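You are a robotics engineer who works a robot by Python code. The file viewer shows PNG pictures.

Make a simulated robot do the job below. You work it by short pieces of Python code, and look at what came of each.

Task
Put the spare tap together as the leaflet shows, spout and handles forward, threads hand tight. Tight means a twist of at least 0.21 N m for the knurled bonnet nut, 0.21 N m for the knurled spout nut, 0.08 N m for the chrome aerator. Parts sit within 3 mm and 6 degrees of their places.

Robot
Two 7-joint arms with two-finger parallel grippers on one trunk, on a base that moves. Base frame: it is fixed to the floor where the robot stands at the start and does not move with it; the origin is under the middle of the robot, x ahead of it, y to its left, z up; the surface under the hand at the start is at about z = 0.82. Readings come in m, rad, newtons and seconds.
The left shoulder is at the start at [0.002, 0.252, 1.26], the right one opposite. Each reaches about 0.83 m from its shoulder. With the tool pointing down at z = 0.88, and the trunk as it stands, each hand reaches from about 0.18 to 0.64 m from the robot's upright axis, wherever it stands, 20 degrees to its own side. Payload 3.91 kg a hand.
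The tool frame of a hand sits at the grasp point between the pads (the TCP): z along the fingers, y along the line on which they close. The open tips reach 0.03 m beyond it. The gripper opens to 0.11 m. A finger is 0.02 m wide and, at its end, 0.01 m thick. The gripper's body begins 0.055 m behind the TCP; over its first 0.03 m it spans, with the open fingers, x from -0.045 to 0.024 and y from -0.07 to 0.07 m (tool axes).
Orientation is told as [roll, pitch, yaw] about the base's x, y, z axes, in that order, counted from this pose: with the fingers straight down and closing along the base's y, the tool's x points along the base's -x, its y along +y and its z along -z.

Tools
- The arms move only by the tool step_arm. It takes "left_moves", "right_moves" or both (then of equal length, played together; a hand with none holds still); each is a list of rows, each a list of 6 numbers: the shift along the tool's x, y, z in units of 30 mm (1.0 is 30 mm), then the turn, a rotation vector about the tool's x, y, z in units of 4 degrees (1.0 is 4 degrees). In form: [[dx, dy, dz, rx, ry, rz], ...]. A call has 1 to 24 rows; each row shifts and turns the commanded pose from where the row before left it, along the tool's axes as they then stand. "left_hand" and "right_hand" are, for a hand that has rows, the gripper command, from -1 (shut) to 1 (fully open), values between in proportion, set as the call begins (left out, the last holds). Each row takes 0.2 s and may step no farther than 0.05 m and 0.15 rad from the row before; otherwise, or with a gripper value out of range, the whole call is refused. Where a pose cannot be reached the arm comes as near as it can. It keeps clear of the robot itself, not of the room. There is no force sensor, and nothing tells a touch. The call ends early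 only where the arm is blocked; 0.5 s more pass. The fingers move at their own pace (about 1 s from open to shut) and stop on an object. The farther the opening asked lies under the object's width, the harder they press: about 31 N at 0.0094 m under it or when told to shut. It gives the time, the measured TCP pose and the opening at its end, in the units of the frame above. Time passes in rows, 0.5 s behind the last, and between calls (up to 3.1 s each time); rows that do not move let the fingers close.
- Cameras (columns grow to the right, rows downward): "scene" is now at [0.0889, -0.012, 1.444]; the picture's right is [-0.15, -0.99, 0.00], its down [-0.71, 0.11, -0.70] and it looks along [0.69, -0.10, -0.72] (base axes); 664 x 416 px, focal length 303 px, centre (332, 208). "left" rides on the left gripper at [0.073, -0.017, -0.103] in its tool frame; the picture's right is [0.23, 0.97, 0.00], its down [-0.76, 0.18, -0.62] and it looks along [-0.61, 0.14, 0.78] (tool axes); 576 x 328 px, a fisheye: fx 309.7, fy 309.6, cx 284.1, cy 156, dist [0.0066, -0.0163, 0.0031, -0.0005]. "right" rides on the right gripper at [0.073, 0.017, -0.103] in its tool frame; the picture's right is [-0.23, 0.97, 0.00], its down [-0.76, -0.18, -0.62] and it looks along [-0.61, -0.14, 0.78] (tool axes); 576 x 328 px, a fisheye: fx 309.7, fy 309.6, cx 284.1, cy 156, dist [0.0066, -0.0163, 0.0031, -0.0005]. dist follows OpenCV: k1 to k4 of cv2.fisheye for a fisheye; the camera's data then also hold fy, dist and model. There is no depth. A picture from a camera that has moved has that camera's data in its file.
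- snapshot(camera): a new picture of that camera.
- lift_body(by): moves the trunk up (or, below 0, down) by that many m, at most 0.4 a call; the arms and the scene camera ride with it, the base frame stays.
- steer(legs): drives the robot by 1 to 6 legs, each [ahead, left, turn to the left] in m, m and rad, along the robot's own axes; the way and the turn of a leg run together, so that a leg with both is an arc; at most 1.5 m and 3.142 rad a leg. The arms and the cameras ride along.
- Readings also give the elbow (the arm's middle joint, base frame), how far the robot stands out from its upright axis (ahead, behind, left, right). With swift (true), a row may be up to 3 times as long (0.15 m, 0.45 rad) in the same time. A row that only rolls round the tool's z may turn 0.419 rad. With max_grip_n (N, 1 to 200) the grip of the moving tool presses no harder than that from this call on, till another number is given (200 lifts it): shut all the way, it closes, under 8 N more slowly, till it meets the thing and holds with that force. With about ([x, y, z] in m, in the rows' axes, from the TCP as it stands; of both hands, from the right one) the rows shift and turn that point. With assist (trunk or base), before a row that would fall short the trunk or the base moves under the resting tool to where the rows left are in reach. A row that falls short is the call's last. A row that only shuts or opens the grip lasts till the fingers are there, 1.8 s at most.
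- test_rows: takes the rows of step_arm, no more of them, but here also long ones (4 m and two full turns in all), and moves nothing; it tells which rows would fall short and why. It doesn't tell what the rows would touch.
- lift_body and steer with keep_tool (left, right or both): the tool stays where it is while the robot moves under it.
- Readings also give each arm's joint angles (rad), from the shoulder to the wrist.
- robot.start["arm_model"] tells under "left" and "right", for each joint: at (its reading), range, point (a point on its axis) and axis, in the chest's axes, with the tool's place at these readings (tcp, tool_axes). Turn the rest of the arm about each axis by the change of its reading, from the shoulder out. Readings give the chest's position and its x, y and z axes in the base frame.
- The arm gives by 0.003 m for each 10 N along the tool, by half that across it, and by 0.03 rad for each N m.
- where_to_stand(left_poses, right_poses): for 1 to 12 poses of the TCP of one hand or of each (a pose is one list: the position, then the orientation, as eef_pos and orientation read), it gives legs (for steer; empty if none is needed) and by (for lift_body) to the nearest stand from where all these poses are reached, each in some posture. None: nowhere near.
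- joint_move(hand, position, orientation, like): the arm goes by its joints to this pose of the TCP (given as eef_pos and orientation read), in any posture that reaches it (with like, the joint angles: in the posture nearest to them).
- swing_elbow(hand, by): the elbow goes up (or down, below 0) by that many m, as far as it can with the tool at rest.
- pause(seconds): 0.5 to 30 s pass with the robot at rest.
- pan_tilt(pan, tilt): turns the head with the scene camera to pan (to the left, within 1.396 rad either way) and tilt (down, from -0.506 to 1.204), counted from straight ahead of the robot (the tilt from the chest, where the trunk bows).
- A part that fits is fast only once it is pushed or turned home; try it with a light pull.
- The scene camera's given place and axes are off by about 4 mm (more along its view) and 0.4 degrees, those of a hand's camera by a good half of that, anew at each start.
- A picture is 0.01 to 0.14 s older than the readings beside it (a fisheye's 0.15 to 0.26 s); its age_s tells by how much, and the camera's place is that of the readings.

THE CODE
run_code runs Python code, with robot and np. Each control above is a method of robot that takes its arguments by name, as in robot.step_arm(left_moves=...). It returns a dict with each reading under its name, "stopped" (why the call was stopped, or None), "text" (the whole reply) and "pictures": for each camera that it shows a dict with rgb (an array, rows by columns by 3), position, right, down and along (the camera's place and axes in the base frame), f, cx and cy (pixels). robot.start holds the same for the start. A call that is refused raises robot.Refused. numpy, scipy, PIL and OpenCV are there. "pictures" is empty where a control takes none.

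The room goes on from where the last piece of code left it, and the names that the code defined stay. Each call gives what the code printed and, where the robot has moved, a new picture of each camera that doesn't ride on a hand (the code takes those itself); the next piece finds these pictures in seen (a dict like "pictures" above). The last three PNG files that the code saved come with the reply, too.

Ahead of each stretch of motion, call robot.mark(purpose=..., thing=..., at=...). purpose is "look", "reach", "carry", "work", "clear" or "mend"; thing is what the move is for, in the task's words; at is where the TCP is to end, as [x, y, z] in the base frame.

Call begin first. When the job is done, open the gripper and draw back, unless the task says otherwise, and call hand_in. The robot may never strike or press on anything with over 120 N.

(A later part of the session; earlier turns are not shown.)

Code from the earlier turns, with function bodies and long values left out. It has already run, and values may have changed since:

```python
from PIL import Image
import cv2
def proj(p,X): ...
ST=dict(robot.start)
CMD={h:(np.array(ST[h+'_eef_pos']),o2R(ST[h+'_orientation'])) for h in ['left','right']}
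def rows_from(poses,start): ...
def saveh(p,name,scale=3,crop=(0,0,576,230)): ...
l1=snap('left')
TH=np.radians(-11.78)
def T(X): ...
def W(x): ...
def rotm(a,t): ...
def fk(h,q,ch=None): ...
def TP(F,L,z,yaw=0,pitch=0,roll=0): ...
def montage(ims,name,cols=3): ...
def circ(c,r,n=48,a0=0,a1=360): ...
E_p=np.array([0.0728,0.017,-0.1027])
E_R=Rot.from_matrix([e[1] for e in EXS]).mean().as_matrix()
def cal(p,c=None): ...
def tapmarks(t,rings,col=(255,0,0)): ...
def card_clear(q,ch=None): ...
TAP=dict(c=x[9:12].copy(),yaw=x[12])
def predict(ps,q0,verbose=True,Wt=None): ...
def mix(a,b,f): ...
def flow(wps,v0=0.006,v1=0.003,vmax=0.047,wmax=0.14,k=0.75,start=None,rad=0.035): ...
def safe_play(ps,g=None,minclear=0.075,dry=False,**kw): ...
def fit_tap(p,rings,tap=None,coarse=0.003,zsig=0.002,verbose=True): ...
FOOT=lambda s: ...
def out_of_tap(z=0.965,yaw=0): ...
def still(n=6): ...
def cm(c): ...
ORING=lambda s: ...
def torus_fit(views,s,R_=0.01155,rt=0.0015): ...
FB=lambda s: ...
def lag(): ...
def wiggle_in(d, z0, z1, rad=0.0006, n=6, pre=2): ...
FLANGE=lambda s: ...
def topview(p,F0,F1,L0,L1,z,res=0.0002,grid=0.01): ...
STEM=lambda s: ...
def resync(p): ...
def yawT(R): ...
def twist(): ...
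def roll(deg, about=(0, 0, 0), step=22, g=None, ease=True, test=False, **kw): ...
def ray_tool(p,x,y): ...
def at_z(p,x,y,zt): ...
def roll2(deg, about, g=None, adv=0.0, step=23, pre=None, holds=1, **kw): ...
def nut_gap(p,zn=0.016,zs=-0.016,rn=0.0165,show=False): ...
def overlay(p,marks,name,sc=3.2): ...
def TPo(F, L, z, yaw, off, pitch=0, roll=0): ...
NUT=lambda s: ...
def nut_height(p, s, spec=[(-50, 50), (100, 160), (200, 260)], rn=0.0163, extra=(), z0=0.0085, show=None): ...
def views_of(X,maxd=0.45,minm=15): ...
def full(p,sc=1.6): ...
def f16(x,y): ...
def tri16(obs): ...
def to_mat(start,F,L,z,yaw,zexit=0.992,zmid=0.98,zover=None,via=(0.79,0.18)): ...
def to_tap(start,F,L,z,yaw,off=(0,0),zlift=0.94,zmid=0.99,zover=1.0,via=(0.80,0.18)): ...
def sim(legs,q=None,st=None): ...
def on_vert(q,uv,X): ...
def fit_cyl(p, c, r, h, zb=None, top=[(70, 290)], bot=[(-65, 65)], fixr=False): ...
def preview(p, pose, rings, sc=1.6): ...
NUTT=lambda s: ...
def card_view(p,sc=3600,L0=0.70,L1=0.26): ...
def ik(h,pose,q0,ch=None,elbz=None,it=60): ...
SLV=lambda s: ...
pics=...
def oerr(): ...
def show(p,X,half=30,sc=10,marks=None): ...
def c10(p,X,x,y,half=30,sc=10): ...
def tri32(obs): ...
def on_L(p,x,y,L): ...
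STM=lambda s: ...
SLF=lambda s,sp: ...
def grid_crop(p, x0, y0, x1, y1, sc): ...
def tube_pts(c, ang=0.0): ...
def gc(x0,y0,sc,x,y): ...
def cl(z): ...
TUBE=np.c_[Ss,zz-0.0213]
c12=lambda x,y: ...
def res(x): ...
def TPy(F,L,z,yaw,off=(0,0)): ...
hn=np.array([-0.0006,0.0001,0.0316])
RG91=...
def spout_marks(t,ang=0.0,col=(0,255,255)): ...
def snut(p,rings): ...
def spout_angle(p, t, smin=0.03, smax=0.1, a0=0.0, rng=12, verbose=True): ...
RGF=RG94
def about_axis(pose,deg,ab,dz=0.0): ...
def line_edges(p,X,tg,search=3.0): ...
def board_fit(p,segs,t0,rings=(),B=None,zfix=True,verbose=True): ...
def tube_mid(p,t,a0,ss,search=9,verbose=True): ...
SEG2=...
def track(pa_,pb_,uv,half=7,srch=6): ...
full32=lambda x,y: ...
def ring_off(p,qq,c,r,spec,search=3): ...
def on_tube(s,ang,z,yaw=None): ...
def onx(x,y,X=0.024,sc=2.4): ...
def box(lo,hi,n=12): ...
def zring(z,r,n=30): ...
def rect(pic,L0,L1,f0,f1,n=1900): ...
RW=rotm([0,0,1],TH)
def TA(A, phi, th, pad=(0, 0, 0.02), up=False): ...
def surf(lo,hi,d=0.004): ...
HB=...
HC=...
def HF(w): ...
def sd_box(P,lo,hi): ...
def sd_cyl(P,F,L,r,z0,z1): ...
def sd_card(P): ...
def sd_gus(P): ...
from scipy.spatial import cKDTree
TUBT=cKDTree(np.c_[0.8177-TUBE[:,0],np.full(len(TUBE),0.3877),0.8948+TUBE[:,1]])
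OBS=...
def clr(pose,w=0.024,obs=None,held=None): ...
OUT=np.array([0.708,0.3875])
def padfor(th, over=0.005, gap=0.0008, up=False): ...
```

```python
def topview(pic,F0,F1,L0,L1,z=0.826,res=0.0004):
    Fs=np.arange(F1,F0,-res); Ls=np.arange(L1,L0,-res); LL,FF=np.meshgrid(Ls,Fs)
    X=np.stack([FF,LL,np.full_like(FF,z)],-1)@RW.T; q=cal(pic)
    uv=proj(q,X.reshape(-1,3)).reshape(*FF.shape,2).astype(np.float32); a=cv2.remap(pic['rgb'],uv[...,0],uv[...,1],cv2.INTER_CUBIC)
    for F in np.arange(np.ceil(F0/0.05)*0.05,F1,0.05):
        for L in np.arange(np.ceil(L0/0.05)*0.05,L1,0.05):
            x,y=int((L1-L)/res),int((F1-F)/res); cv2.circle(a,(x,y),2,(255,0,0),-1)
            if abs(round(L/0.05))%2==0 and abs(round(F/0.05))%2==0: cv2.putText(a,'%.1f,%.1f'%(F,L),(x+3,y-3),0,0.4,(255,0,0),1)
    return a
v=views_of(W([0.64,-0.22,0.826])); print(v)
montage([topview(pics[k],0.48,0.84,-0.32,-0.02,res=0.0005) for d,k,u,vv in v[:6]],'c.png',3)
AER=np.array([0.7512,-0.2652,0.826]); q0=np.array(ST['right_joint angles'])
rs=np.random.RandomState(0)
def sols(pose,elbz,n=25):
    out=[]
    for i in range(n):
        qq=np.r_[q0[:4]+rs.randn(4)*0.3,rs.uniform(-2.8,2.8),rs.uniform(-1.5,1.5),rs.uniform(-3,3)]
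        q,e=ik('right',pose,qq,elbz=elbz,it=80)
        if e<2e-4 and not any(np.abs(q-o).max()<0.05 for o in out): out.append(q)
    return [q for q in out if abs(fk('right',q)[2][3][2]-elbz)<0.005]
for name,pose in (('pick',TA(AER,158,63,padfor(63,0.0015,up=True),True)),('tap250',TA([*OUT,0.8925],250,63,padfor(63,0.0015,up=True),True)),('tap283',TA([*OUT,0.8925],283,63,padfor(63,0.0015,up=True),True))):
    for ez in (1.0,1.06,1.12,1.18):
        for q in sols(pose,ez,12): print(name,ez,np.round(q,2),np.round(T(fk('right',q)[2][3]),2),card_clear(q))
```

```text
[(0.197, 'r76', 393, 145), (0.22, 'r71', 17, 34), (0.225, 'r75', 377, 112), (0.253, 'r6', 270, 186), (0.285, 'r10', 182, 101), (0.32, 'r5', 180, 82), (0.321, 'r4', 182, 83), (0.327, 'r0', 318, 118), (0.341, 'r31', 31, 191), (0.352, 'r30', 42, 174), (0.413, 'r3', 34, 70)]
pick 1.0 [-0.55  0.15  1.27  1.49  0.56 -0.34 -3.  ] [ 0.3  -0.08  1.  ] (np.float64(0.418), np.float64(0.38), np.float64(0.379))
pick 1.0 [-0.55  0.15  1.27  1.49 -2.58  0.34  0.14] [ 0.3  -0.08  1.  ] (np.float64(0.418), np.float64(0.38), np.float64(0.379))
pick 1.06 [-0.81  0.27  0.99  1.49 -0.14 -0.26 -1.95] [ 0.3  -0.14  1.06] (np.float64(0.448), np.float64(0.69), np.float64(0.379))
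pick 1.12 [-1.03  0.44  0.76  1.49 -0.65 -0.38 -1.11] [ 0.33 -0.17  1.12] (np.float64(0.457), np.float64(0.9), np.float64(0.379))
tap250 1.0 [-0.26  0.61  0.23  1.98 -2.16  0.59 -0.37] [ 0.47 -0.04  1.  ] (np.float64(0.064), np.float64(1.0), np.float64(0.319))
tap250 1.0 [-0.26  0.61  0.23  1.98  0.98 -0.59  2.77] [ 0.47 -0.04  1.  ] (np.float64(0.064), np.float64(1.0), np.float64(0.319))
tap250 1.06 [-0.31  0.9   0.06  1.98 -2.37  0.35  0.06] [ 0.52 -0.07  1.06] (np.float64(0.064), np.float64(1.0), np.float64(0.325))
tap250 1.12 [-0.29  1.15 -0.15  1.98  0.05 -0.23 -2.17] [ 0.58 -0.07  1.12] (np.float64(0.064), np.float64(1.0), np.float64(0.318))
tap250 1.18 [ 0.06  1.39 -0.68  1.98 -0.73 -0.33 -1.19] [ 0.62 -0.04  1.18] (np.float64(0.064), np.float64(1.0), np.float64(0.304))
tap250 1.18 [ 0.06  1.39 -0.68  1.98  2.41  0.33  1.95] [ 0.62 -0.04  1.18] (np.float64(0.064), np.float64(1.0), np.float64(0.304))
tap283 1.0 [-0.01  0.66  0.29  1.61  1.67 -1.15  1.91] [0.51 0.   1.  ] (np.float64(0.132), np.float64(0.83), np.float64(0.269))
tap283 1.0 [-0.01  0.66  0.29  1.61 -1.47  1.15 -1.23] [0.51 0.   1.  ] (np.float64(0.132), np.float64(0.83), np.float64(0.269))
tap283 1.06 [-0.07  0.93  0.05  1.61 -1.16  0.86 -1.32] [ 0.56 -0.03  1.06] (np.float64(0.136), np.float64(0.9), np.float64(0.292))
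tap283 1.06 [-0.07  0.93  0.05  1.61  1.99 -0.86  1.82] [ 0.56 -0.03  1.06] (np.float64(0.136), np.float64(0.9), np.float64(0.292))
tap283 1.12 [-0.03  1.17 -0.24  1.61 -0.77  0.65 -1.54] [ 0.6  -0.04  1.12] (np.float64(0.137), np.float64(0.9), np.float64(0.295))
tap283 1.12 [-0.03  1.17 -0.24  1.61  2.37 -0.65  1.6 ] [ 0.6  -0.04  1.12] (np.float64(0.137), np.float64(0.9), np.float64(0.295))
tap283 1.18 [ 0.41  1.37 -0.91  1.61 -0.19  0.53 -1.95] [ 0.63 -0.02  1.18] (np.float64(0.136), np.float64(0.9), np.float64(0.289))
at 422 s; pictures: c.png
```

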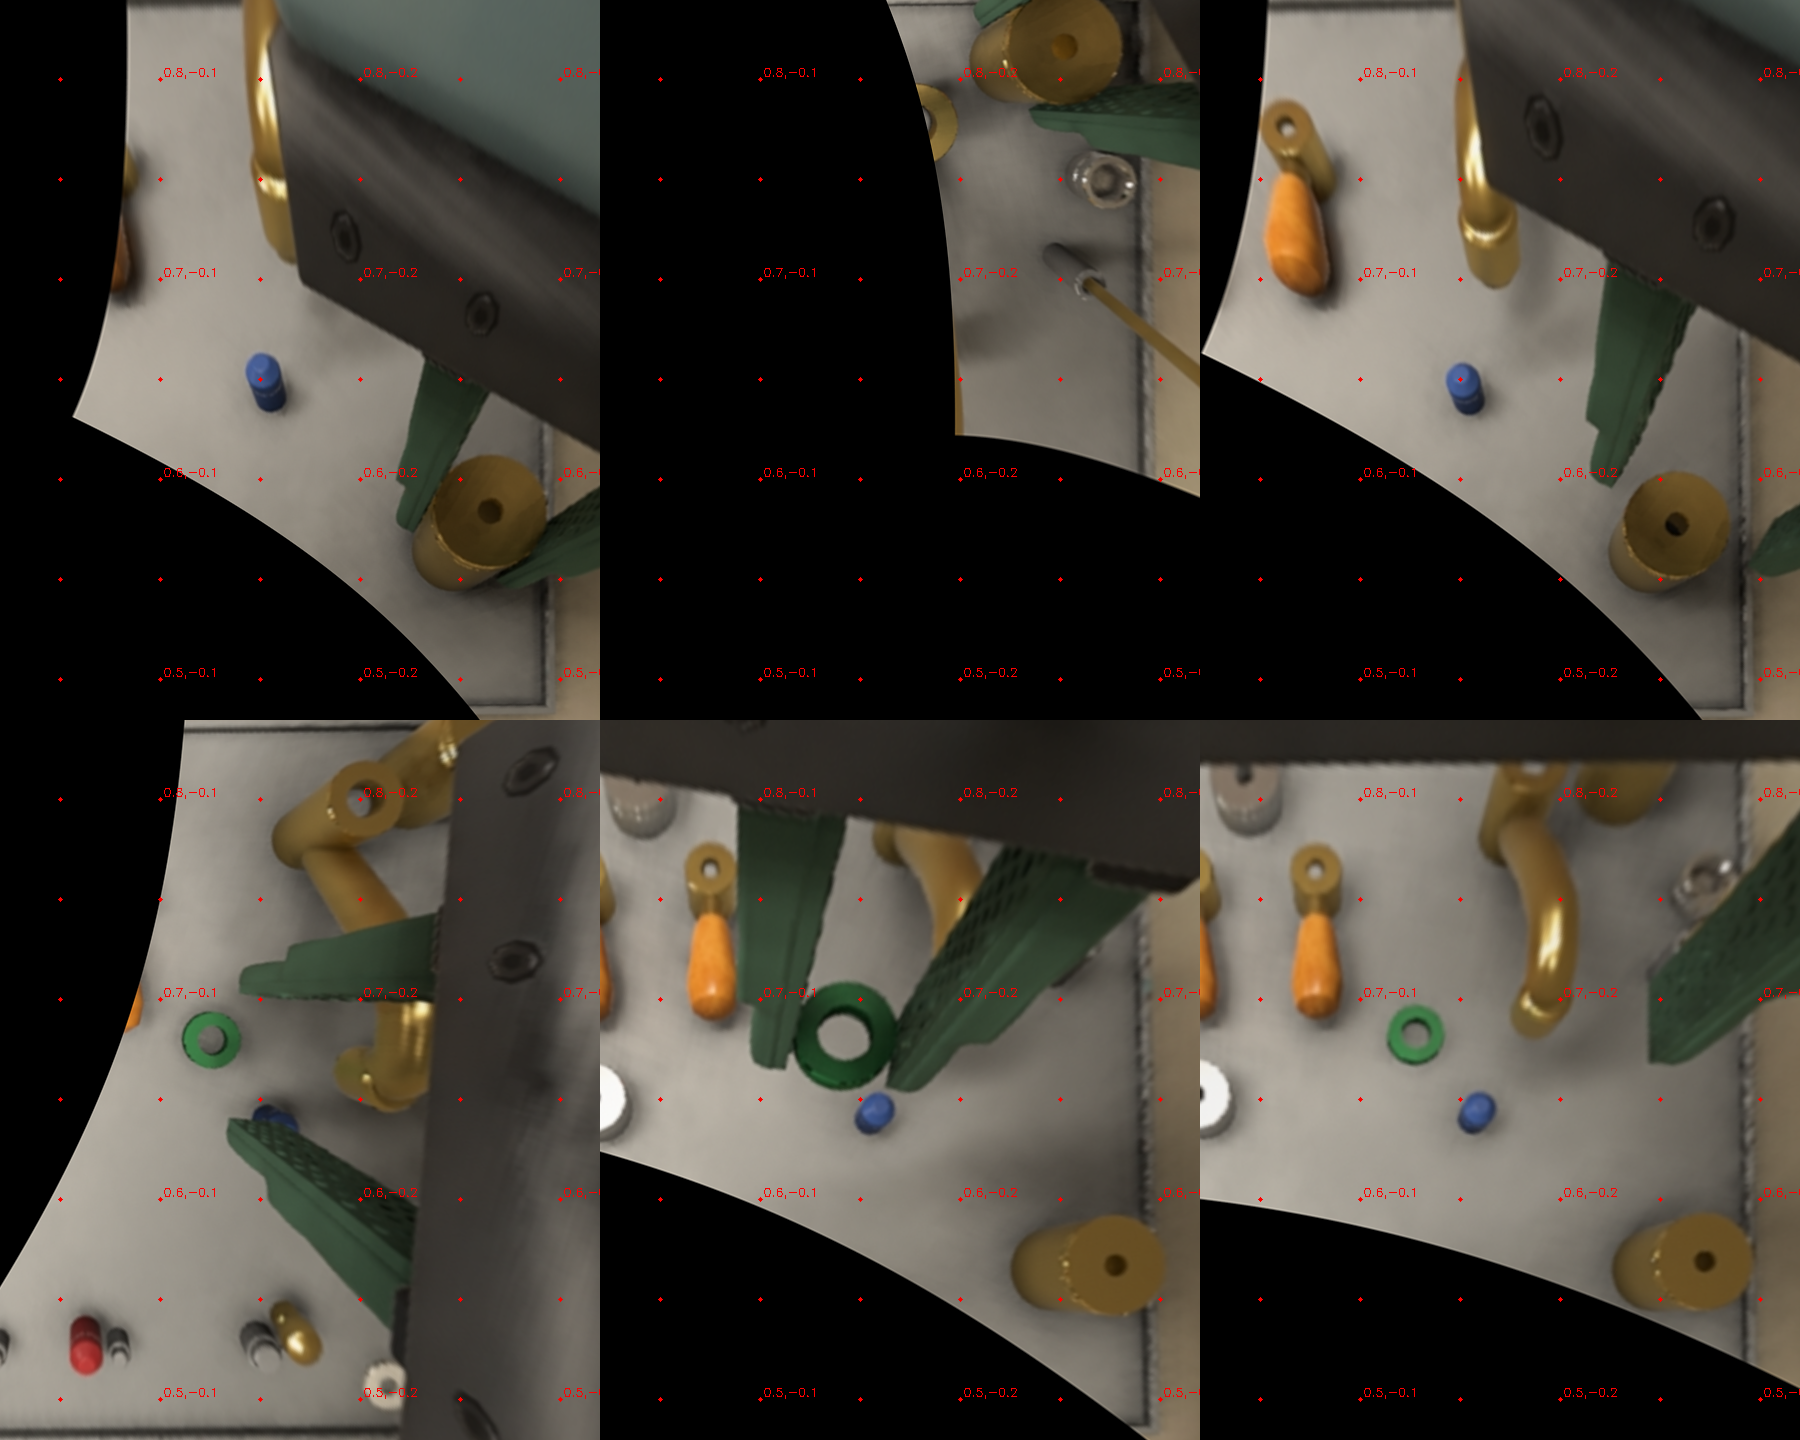

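```python
ims=[]
Xr=W([0.735,-0.275,0.83])
for k in ['r71','r70','r81','r80']:
    mk=[(np.array([W([F,L,z]) for F in np.arange(0.70,0.77,0.002)]),col) for L,z,col in((-0.287,0.826,(255,0,0)),(-0.287,0.830,(0,255,0)),(-0.290,0.830,(0,255,255)))]
    mk+=[(circ(W([0.7105,-0.2485,z]),0.0055,24),(255,255,0)) for z in(0.826,0.848)]
    ims.append(show(pics[k],Xr,70,6,mk))
montage(ims,'d.png',2)
```

```text
at 422 s; pictures: d.png
```

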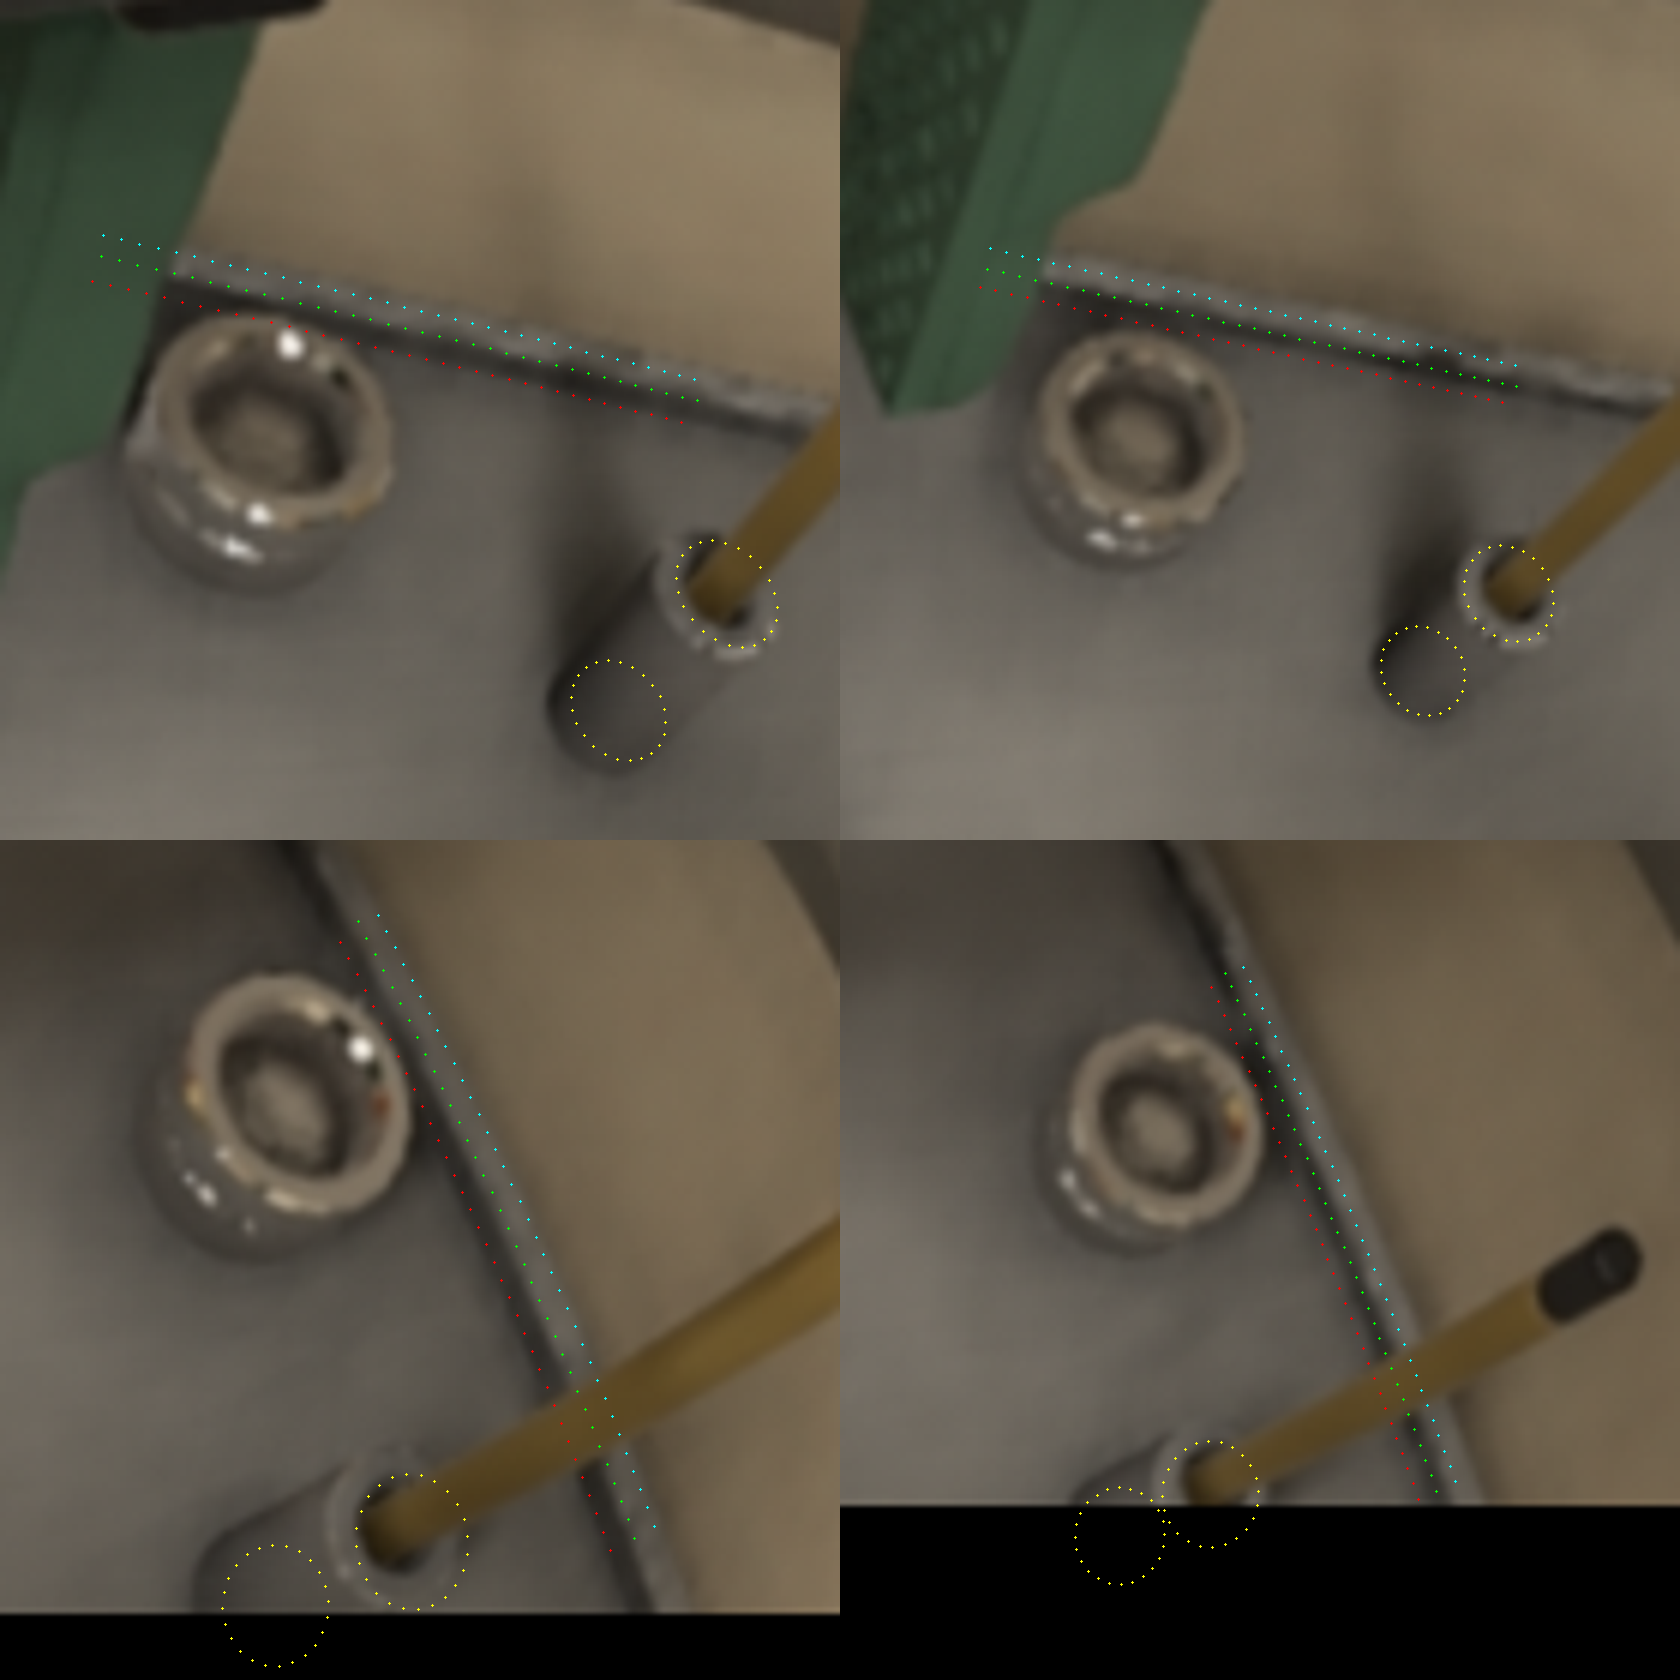

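```python
robot.mark(purpose='work',thing='knurled spout nut',at=[float(x) for x in CMD['right'][0]])
r=roll2(28,hn)
r118=still(); pics['r118']=r118
print(twist(),oerr())
saveh(r118,'a.png',2.4,(0,0,576,260))
```

```text
t 423.0 dt 0.9 rows 3 yaw -51.0 T [0.8167 0.389  0.95  ] lag 0.0006 twist [0.09 0.09] w 0.0267 j7 2.051
[-0.01 -0.08] (array([ 0.001 , -0.002 ,  0.0003]), array([ 0.0012, -0.0027,  0.0024]), array([-0.0009,  0.0008,  0.0009]), array([-0.0006, -0.0009,  0.0003]))
at 423 s; pictures: scene, a.png
```

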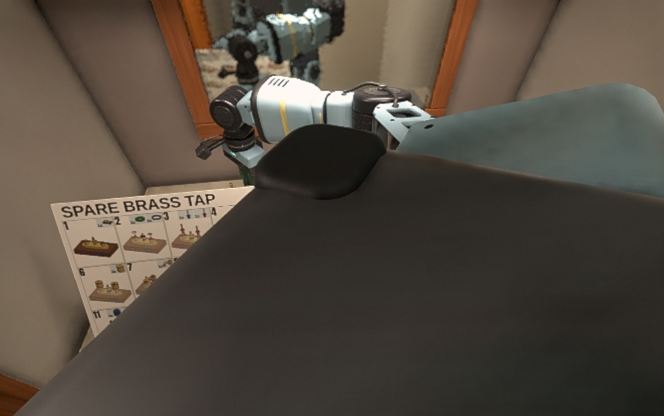

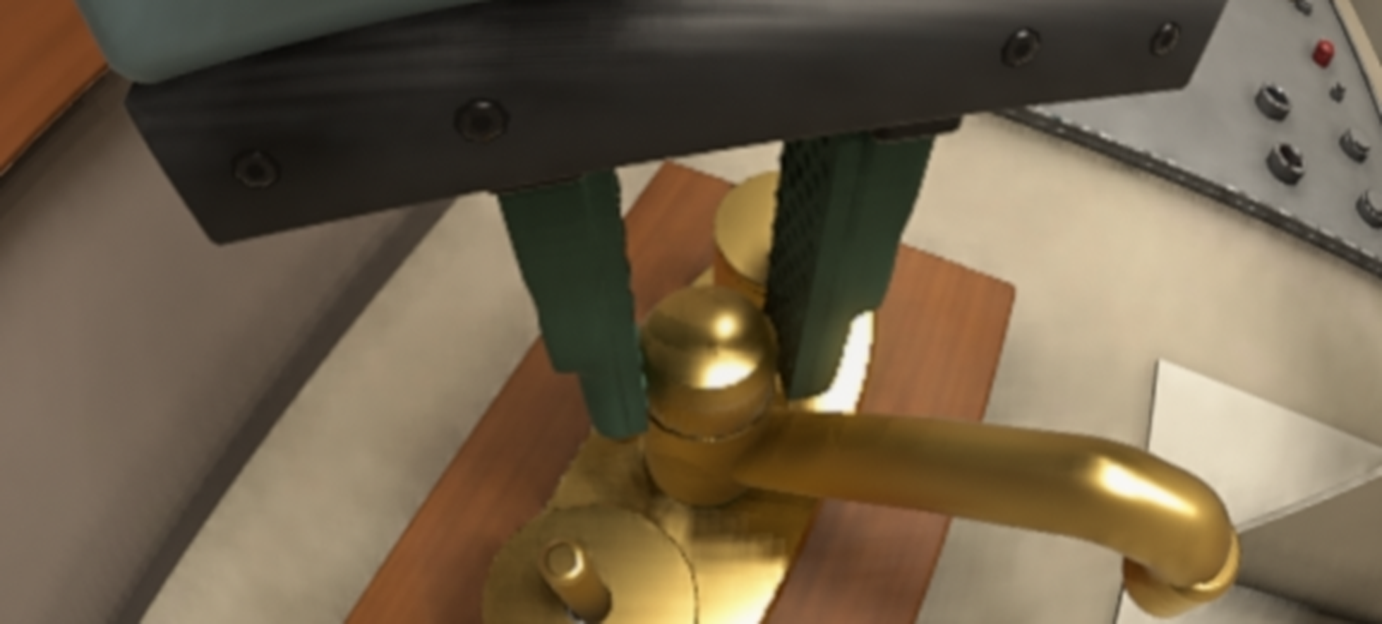

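```python
print(RG91); print(RGF)
print(TAP, T(TAP['c']))
```

```text
[(0, 0.051, 0.0432, 0.004, [(60, 300)]), (0, 0.051, 0.0145, 0.0212, [(100, 260)]), (0, -0.051, 0.0145, 0.0212, [(20, 150)]), (0, 0, 0.019, 0.0143, [(-60, 60)]), (0, 0, -0.0213, 0.0147, [(-60, 60)])]
[(0, 0.051, 0.0432, 0.004, [(80, 280)]), (0, -0.051, 0.0432, 0.004, [(80, 280)]), (0, 0.051, 0.0145, 0.0212, [(-40, 40), (210, 280)]), (0, -0.051, 0.0145, 0.0212, [(-40, 40), (90, 160)]), (0, 0.051, -0.0245, 0.0212, [(-50, 50)]), (0, -0.051, -0.0245, 0.0212, [(-50, 50)])]
{'c': array([0.8792, 0.2134, 0.894 ]), 'yaw': np.float64(0.011521146158628297)} [0.8171 0.3885 0.894 ]
at 423 s; pictures: none, as the robot has not moved
```

```python
RG=[(0,0.051,0.0432,0.004,[(60,300)]),(0,0.051,0.0145,0.0212,[(90,270)]),(0,0,0.019,0.0143,[(-60,60)]),(0,0,-0.0213,0.0147,[(-60,30)])]
t=fit_tap(r118,RG,dict(c=W([0.8175,0.388,0.8948]),yaw=0.002),coarse=0.002,zsig=0.001)
t=board_fit(r118,SEG2,t,RG) if False else t
a=spout_angle(r118,t,0.03,0.1,0,8); a2=tube_mid(r118,t,a,[0.04,0.05,0.06,0.07,0.08,0.09])
print(SEG2)
overlay(r118,tapmarks(t,RG)+spout_marks(t,a),'a.png',3.2)
```

```text
tap T [0.8172 0.3884 0.8964] yaw 0.23 rms [(0.52, 31), (0.65, 16), (0.69, 16), (0.46, 16)]
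spout angle -0.4 sides [-0.8 -0.2]
   angles [ 0.4 -0.2 -0.8 -0.5 -1.8 -0.7] radius [9.3 9.4 9.4 9.5 7.7 9.6]
[((-0.06, 0.1077, -0.0435), (0.055, 0.1077, -0.0435)), ((-0.06, -0.1075, -0.0435), (0.0, -0.1075, -0.0435)), ((-0.069, 0.1, -0.0435), (-0.069, 0.03, -0.0435)), ((-0.069, -0.04, -0.0435), (-0.069, -0.1, -0.0435))]
at 423 s; pictures: a.png
```

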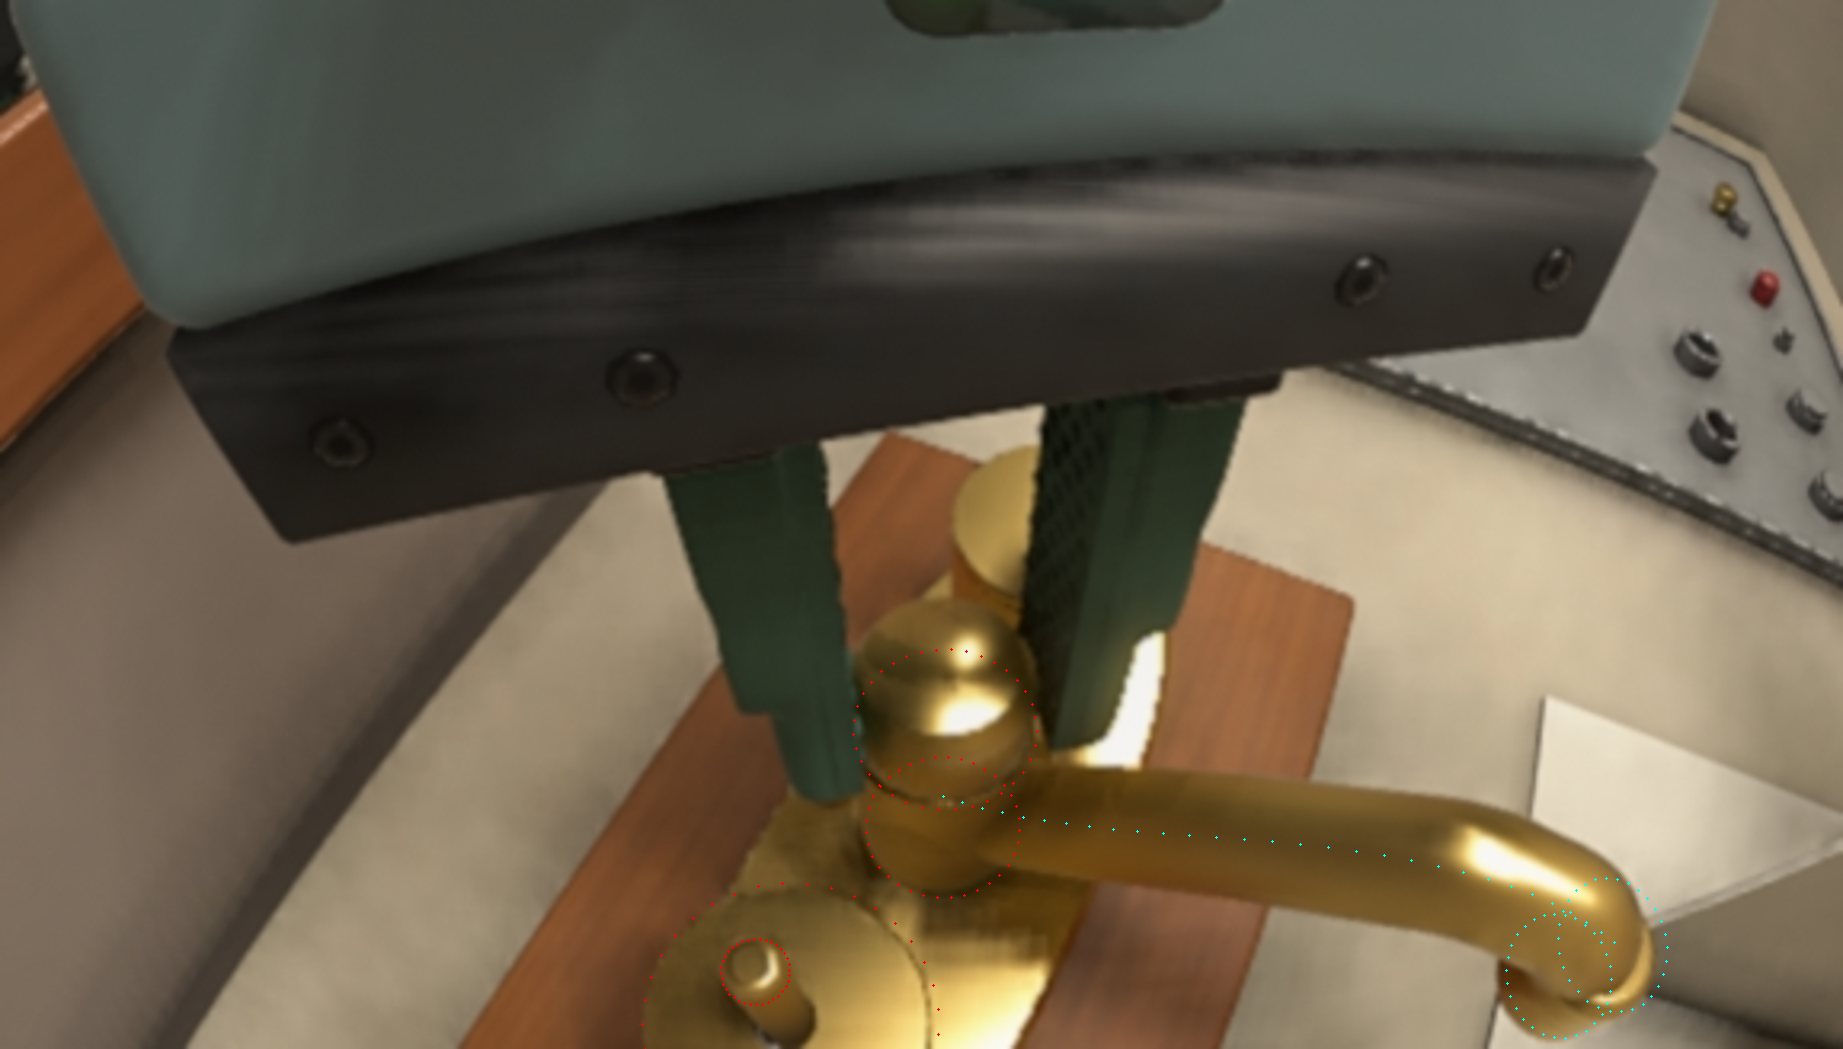

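```python
Xo=W([0.708,0.388,0.912]); v=[x for x in views_of(Xo,0.4,5) if int(x[1][1:])>=82]; print(v)
Xm=W([0.671,-0.172,0.868]); v2=[x for x in views_of(Xm,0.4,5) if int(x[1][1:])<82]; print(v2)
montage([show(pics[k],Xo,40,6) for d,k,u,vv in v[:6]]+[show(pics[k],Xm,40,6) for d,k,u,vv in v2[:6]],'b.png',4)
```

```text
[(0.174, 'r118', 87, 24), (0.179, 'r110', 82, 44), (0.199, 'r96', 460, 130), (0.207, 'r111', 126, 160), (0.209, 'r93', 125, 163), (0.209, 'r97', 124, 164), (0.21, 'r95', 126, 164), (0.211, 'r112', 126, 163), (0.211, 'r91', 124, 160)]
[(0.184, 'r6', 291, 168), (0.192, 'r76', 502, 176), (0.213, 'r75', 474, 136), (0.242, 'r10', 239, 136), (0.28, 'r4', 230, 120), (0.28, 'r5', 228, 119), (0.32, 'r0', 367, 166), (0.365, 'r3', 49, 112)]
at 423 s; pictures: b.png
```

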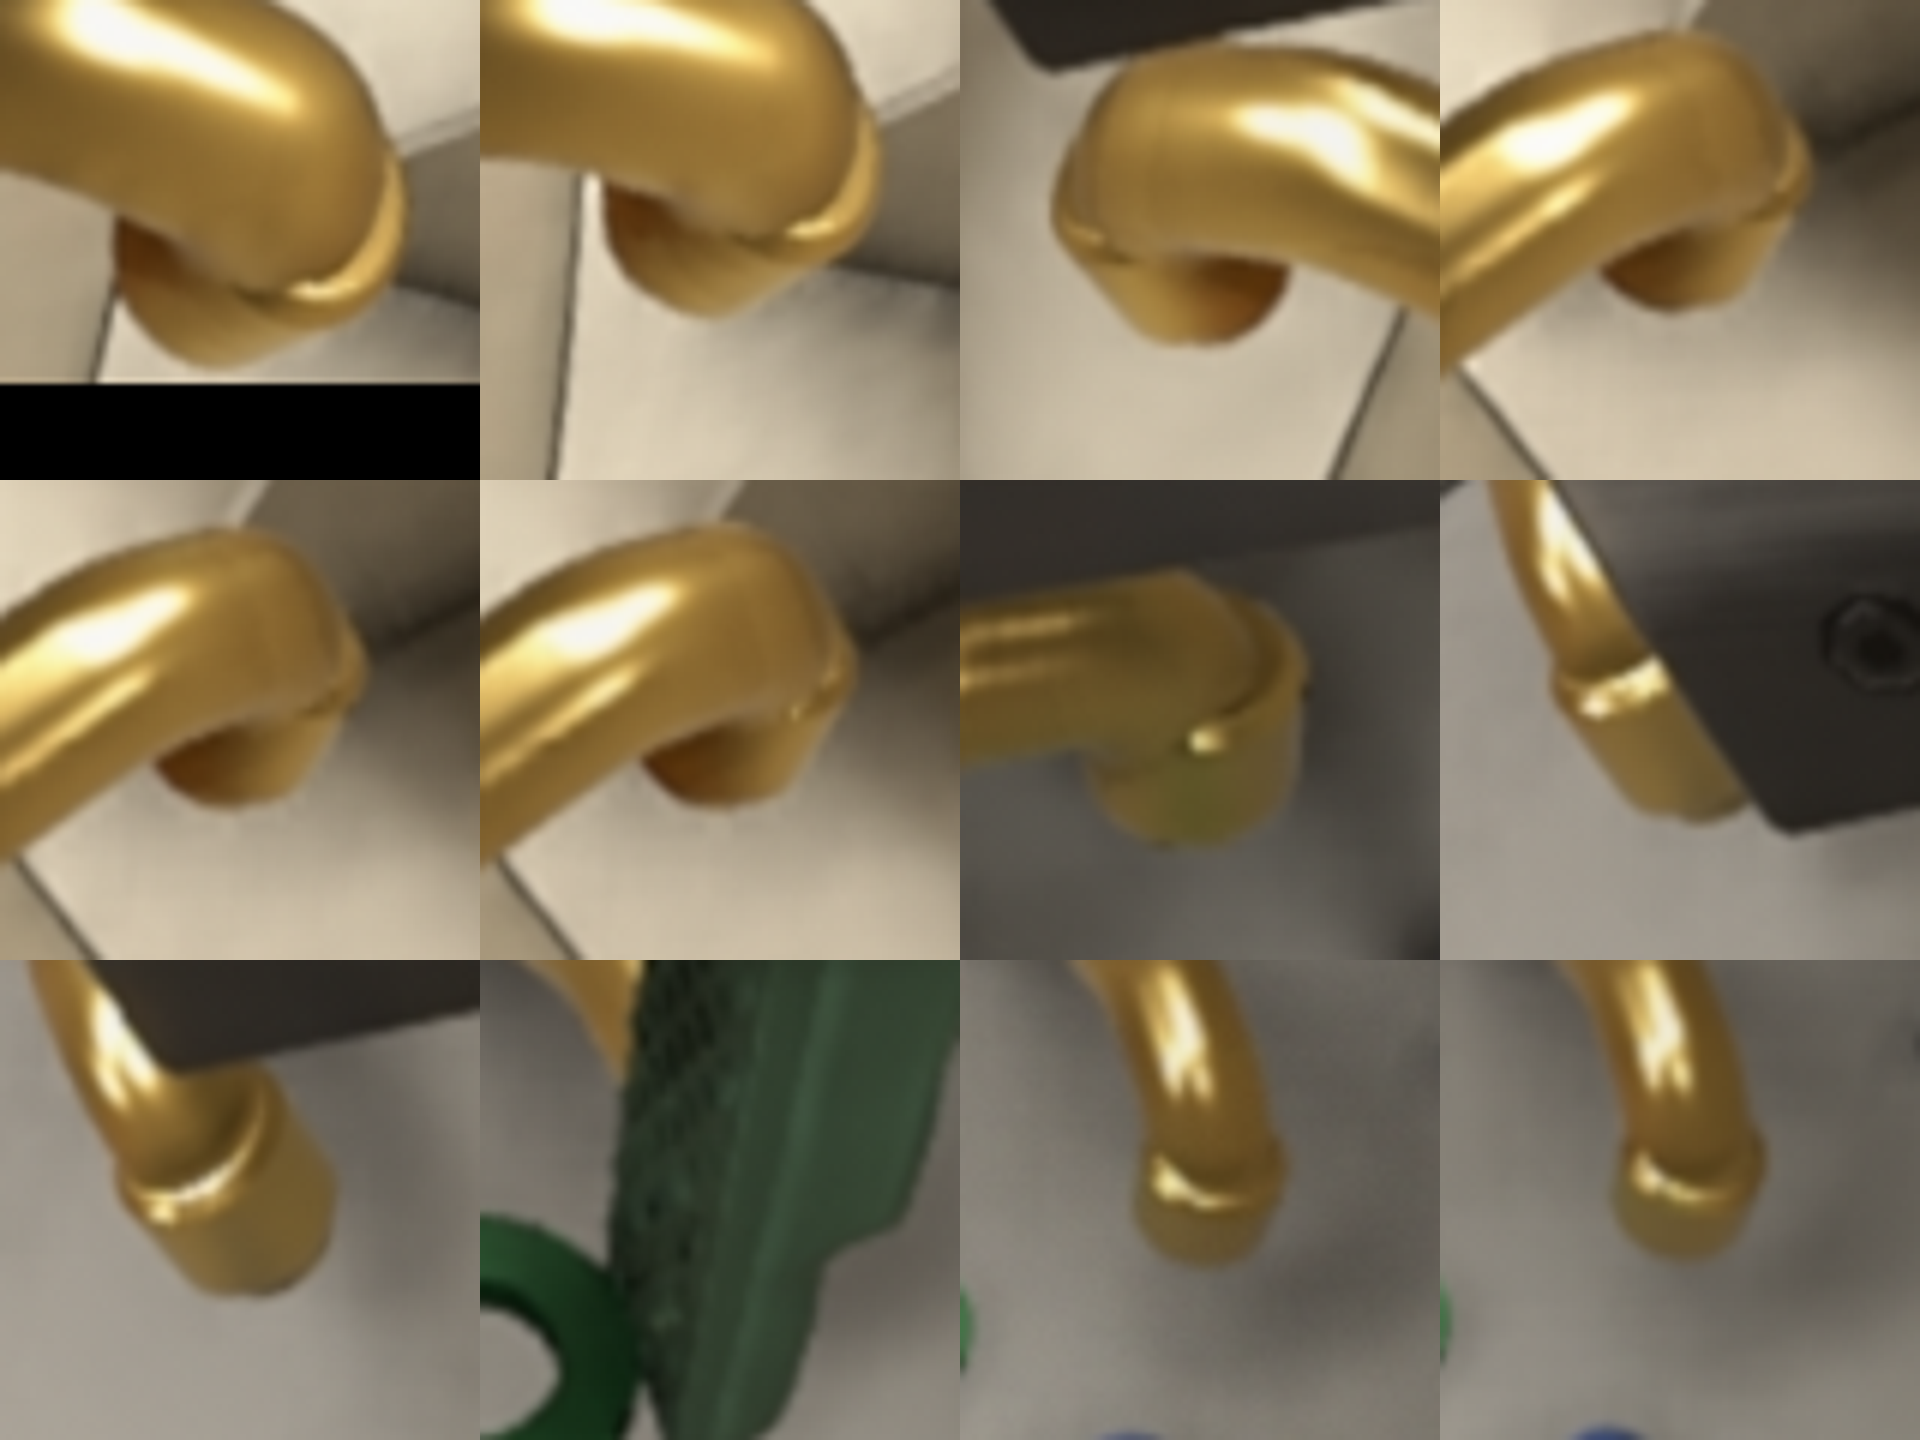

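```python
ROD=np.array([0.711,-0.2478])
MOBS=dict(rod=lambda P:sd_cyl(P,*ROD,0.002,0.82,0.916),holder=lambda P:sd_cyl(P,*ROD,0.0063,0.82,0.848),
  parts=lambda P:np.min([sd_cyl(P,0.781,-0.172,0.007,0.82,0.861),sd_cyl(P,0.642,-0.156,0.008,0.82,0.842),sd_box(P,[0.675,-0.091,0.82],[0.763,-0.003,0.848]),sd_box(P,[0.49,-0.25,0.82],[0.56,0.15,0.85])],0),
  rim=lambda P:sd_box(P,[0.48,-0.290,0.82],[0.84,-0.287,0.830]),mat=lambda P:P[:,2]-0.826,walls=OBS['walls'])
THA=63; PADA=padfor(THA,0.0015,up=True); print(PADA)
lft=np.array([0.375,0.927,0]); A1=AER+0.005*lft; PHA=np.degrees(np.arctan2(*(ROD-A1[:2])[::-1])); print('phi',PHA)
print('final open',clr(TA(A1,PHA,THA,PADA,True),0.031,MOBS)); print('final shut',clr(TA(A1,PHA,THA,PADA,True),0.024,MOBS))
back=np.array([np.cos(np.radians(PHA)),np.sin(np.radians(PHA)),0])
def TU(F,L,z,phi,th): return TA([F,L,z],phi,th,(0,0,0),True)
def arm_clear(q):
    # forearm and wrist against card, table and wall
    p_,R_,P_,A_=fk('right',q); E,Wc=T(P_[3]),T(P_[5]); d=(E-Wc)/np.linalg.norm(E-Wc)
    S=np.array([Wc+d*s for s in np.arange(0.06,0.33,0.015)]); rad=np.interp(np.arange(0.06,0.33,0.015),[0.06,0.14,0.2,0.33],[0.068,0.062,0.048,0.055])
    return round(float(min((sd_card(S)-rad).min(),sd_card(Wc[None])[0]-0.057)),3),round(float((S[:,2]-rad).min()),3),round(float((S[:,1]-rad).min()+0.388),3)
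def check(ps,w,obs,held=None,q=None):
    out=predict(ps,ST['right_joint angles'] if q is None else q); C=[clr(x,w,obs,held) for x in ps]; A=np.array([arm_clear(q) for q,e in out])
    print({k:(min(c[k] for c in C),int(np.argmin([c[k] for c in C]))) for k in obs}); print('arm: card',A[:,0].min(),'lowest',A[:,1].min(),'wall',A[:,2].min(),'max dq',np.round(np.abs(np.diff([q for q,e in out],axis=0)).max(0),2) if len(ps)>1 else '')
    return out
c=T(CMD['right'][0]); y0=yawT(CMD['right'][1])
PRE=TA(AER+0.002*lft+0.008*back+[0,0,0.024],PHA,THA,PADA,True); e=T(PRE[0])
wps=[TP(c[0],c[1],0.997,y0+8),TP(0.795,0.20,1.0,y0+65),TU(0.745,-0.02,0.995,95,26),TU(e[0]+0.035*back[0],e[1]+0.035*back[1],e[2]+0.085,PHA-3,THA-4),PRE]
ps=flow(wps,wmax=0.145); print(len(ps))
out=check(ps,0.036,{**OBS,**MOBS})
for (q,_),x in list(zip(out,ps))[::3]: print(np.round(T(x[0]),3),np.round(q,2),np.round(T(fk('right',q)[2][3]),2))
print(robot.test_rows(right_moves=rows_from(ps[1::2],CMD['right']))['text'])
```

```text
[-0.0114  0.      0.029 ]
phi 163.12289472069358
final open {'rod': 0.0131, 'holder': 0.0093, 'parts': 0.0137, 'rim': 0.0011, 'mat': 0.0008, 'walls': 0.0919}
final shut {'rod': 0.01, 'holder': 0.0059, 'parts': 0.0137, 'rim': 0.0042, 'mat': 0.0008, 'walls': 0.0919}
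32
end q [ 1.8   2.49 -2.57  1.55 -0.91 -0.55 -0.49] elb [ 0.378 -0.2    1.207] min clear 0.12 at row 0 max j2 2.49 min margin [1.17 0.08 0.   0.37 1.28 0.47 0.97] err 0.0
{'card': (0.0529, 7), 'gusset': (0.1593, 0), 'tube': (0.0126, 0), 'tap': (0.0031, 0), 'table': (0.0248, 31), 'walls': (0.0714, 0), 'rod': (0.0094, 27), 'holder': (0.0203, 31), 'parts': (0.0309, 31), 'rim': (0.0208, 31), 'mat': (0.0248, 31)}
arm: card 0.062 lowest 0.94 wall 0.115 max dq [0.37 0.14 0.17 0.19 0.28 0.16 0.17]
[0.818 0.388 0.956] [ 1.22  1.03 -1.18  1.27  1.35 -1.48  2.03] [0.67 0.12 1.18]
[0.813 0.35  0.995] [ 1.24  1.17 -1.17  1.43  1.4  -1.53  1.74] [0.67 0.08 1.2 ]
[0.803 0.27  0.999] [ 1.17  1.41 -1.18  1.62  1.48 -1.45  1.28] [0.65 0.   1.23]
[0.792 0.193 0.999] [ 1.11  1.61 -1.22  1.72  1.56 -1.39  0.77] [ 0.63 -0.05  1.26]
[0.778 0.125 0.998] [ 1.07  1.73 -1.27  1.77  1.57 -1.41  0.3 ] [ 0.61 -0.08  1.28]
[0.763 0.06  0.997] [ 1.02  1.85 -1.32  1.84  1.51 -1.42 -0.13] [ 0.59 -0.1   1.3 ]
[ 0.748 -0.008  0.994] [ 0.95  1.98 -1.41  1.95  1.35 -1.32 -0.5 ] [ 0.56 -0.12  1.33]
[ 0.73  -0.083  0.984] [ 0.86  2.13 -1.6   2.1   0.95 -1.08 -0.62] [ 0.53 -0.13  1.37]
[ 0.712 -0.16   0.972] [ 0.9   2.23 -1.98  2.13  0.22 -0.89 -0.48] [ 0.5  -0.14  1.38]
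[ 0.701 -0.236  0.94 ] [ 1.22  2.28 -2.45  1.87 -0.62 -0.81 -0.26] [ 0.45 -0.18  1.33]
[ 0.723 -0.255  0.876] [ 1.78  2.48 -2.57  1.57 -0.9  -0.57 -0.49] [ 0.38 -0.2   1.21]
every row is in reach
at 423 s; pictures: scene
```

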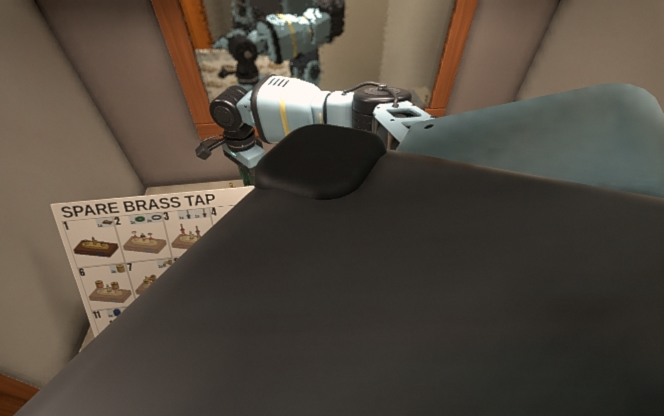

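```python
def TV(F,L,z,yaw,phi,th):
    # vertical pose with this yaw, then leaned by th so that the wrist stands toward azimuth phi
    p_,R_=TP(F,L,z,yaw); ax=RW@np.array([-np.sin(np.radians(phi)),np.cos(np.radians(phi)),0]); return p_,rotm(ax,np.radians(th))@R_
print(np.abs(TV(0,0,0,PHA,PHA,THA)[1]-PRE[1]).max())
last=[TU(e[0]+0.035*back[0],e[1]+0.035*back[1],e[2]+0.085,PHA-3,THA-4),PRE]
cands={}
for nm,mid in dict(
  a=[TV(0.80,0.20,0.99,y0+60,230,20),TV(0.77,-0.02,0.96,90,190,48)],
  b=[TV(0.82,0.20,0.98,y0+60,270,20),TV(0.80,-0.02,0.94,90,220,45)],
  c=[TV(0.81,0.20,0.98,y0+30,200,10),TV(0.78,-0.02,0.95,50,170,45)],
  d=[TV(0.81,0.20,0.98,y0+100,200,10),TV(0.78,-0.02,0.95,130,170,45)],
  e=[TV(0.81,0.20,0.98,y0+60,90,15),TV(0.78,-0.02,0.95,90,120,45)],
  f=[TV(0.82,0.20,0.98,y0+60,250,35),TV(0.80,-0.02,0.93,90,215,65)],
  ).items():
    ps=flow([TP(c[0],c[1],0.997,y0+8)]+mid+last,wmax=0.145); cands[nm]=ps; print(nm,len(ps),end=' '); out=predict(ps,ST['right_joint angles']); print('    elbow z',np.round([fk('right',q)[2][3][2] for q,_ in out[::4]],2))
r=robot.test_rows(right_moves=rows_from(cands['a'][1::2],CMD['right'])); print({k:v for k,v in r.items() if k!='pictures'})
```

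```text
1.1102230246251565e-16
a 34 end q [ 0.66  1.58 -2.57  1.55 -0.5  -1.26  0.46] elb [ 0.61  -0.075  1.235] min clear 0.12 at row 0 max j2 2.24 min margin [1.72 0.33 0.   0.38 1.48 0.5  0.97] err 0.0
    elbow z [1.18 1.22 1.28 1.33 1.35 1.35 1.37 1.36 1.24]
b 36 end q [ 1.87  2.57 -2.5   1.55 -0.9  -0.47 -0.62] elb [ 0.356 -0.198  1.189] min clear 0.12 at row 0 max j2 2.57 min margin [1.1  0.   0.07 0.57 1.06 0.5  0.97] err 0.0
    elbow z [1.18 1.21 1.27 1.31 1.34 1.28 1.29 1.28 1.23]
c 33 end q [ 0.32  1.58 -2.23  1.55 -0.49 -1.26  0.46] elb [ 0.61  -0.074  1.235] min clear 0.12 at row 0 max j2 2.09 min margin [1.47 0.48 0.34 0.4  1.48 0.49 0.97] err 0.0
    elbow z [1.18 1.23 1.29 1.34 1.36 1.38 1.38 1.32 1.23]
d 33 end q [ 0.66  1.58 -2.57  1.55 -0.5  -1.26  0.46] elb [ 0.61  -0.075  1.235] min clear 0.12 at row 0 max j2 2.16 min margin [1.71 0.41 0.   0.4  1.49 0.48 0.97] err 0.0
    elbow z [1.18 1.2  1.23 1.26 1.29 1.33 1.36 1.34 1.24]
e 31 end q [ 0.66  1.58 -2.57  1.55 -0.5  -1.26  0.46] elb [ 0.61  -0.075  1.235] min clear 0.12 at row 0 max j2 2.05 min margin [1.71 0.51 0.   0.41 1.45 0.38 0.97] err 0.0
    elbow z [1.18 1.21 1.23 1.25 1.28 1.33 1.36 1.25]
f 37 end q [ 1.8   2.49 -2.57  1.55 -0.91 -0.55 -0.49] elb [ 0.378 -0.2    1.207] min clear 0.12 at row 0 max j2 2.49 min margin [1.15 0.08 0.   0.6  1.16 0.51 0.97] err 0.0
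    elbow z [1.18 1.22 1.28 1.32 1.26 1.21 1.26 1.31 1.3  1.21]
{'stopped': None, 'text': 'every row is in reach', 'every row is in reach': ''}
at 423 s; pictures: scene
```

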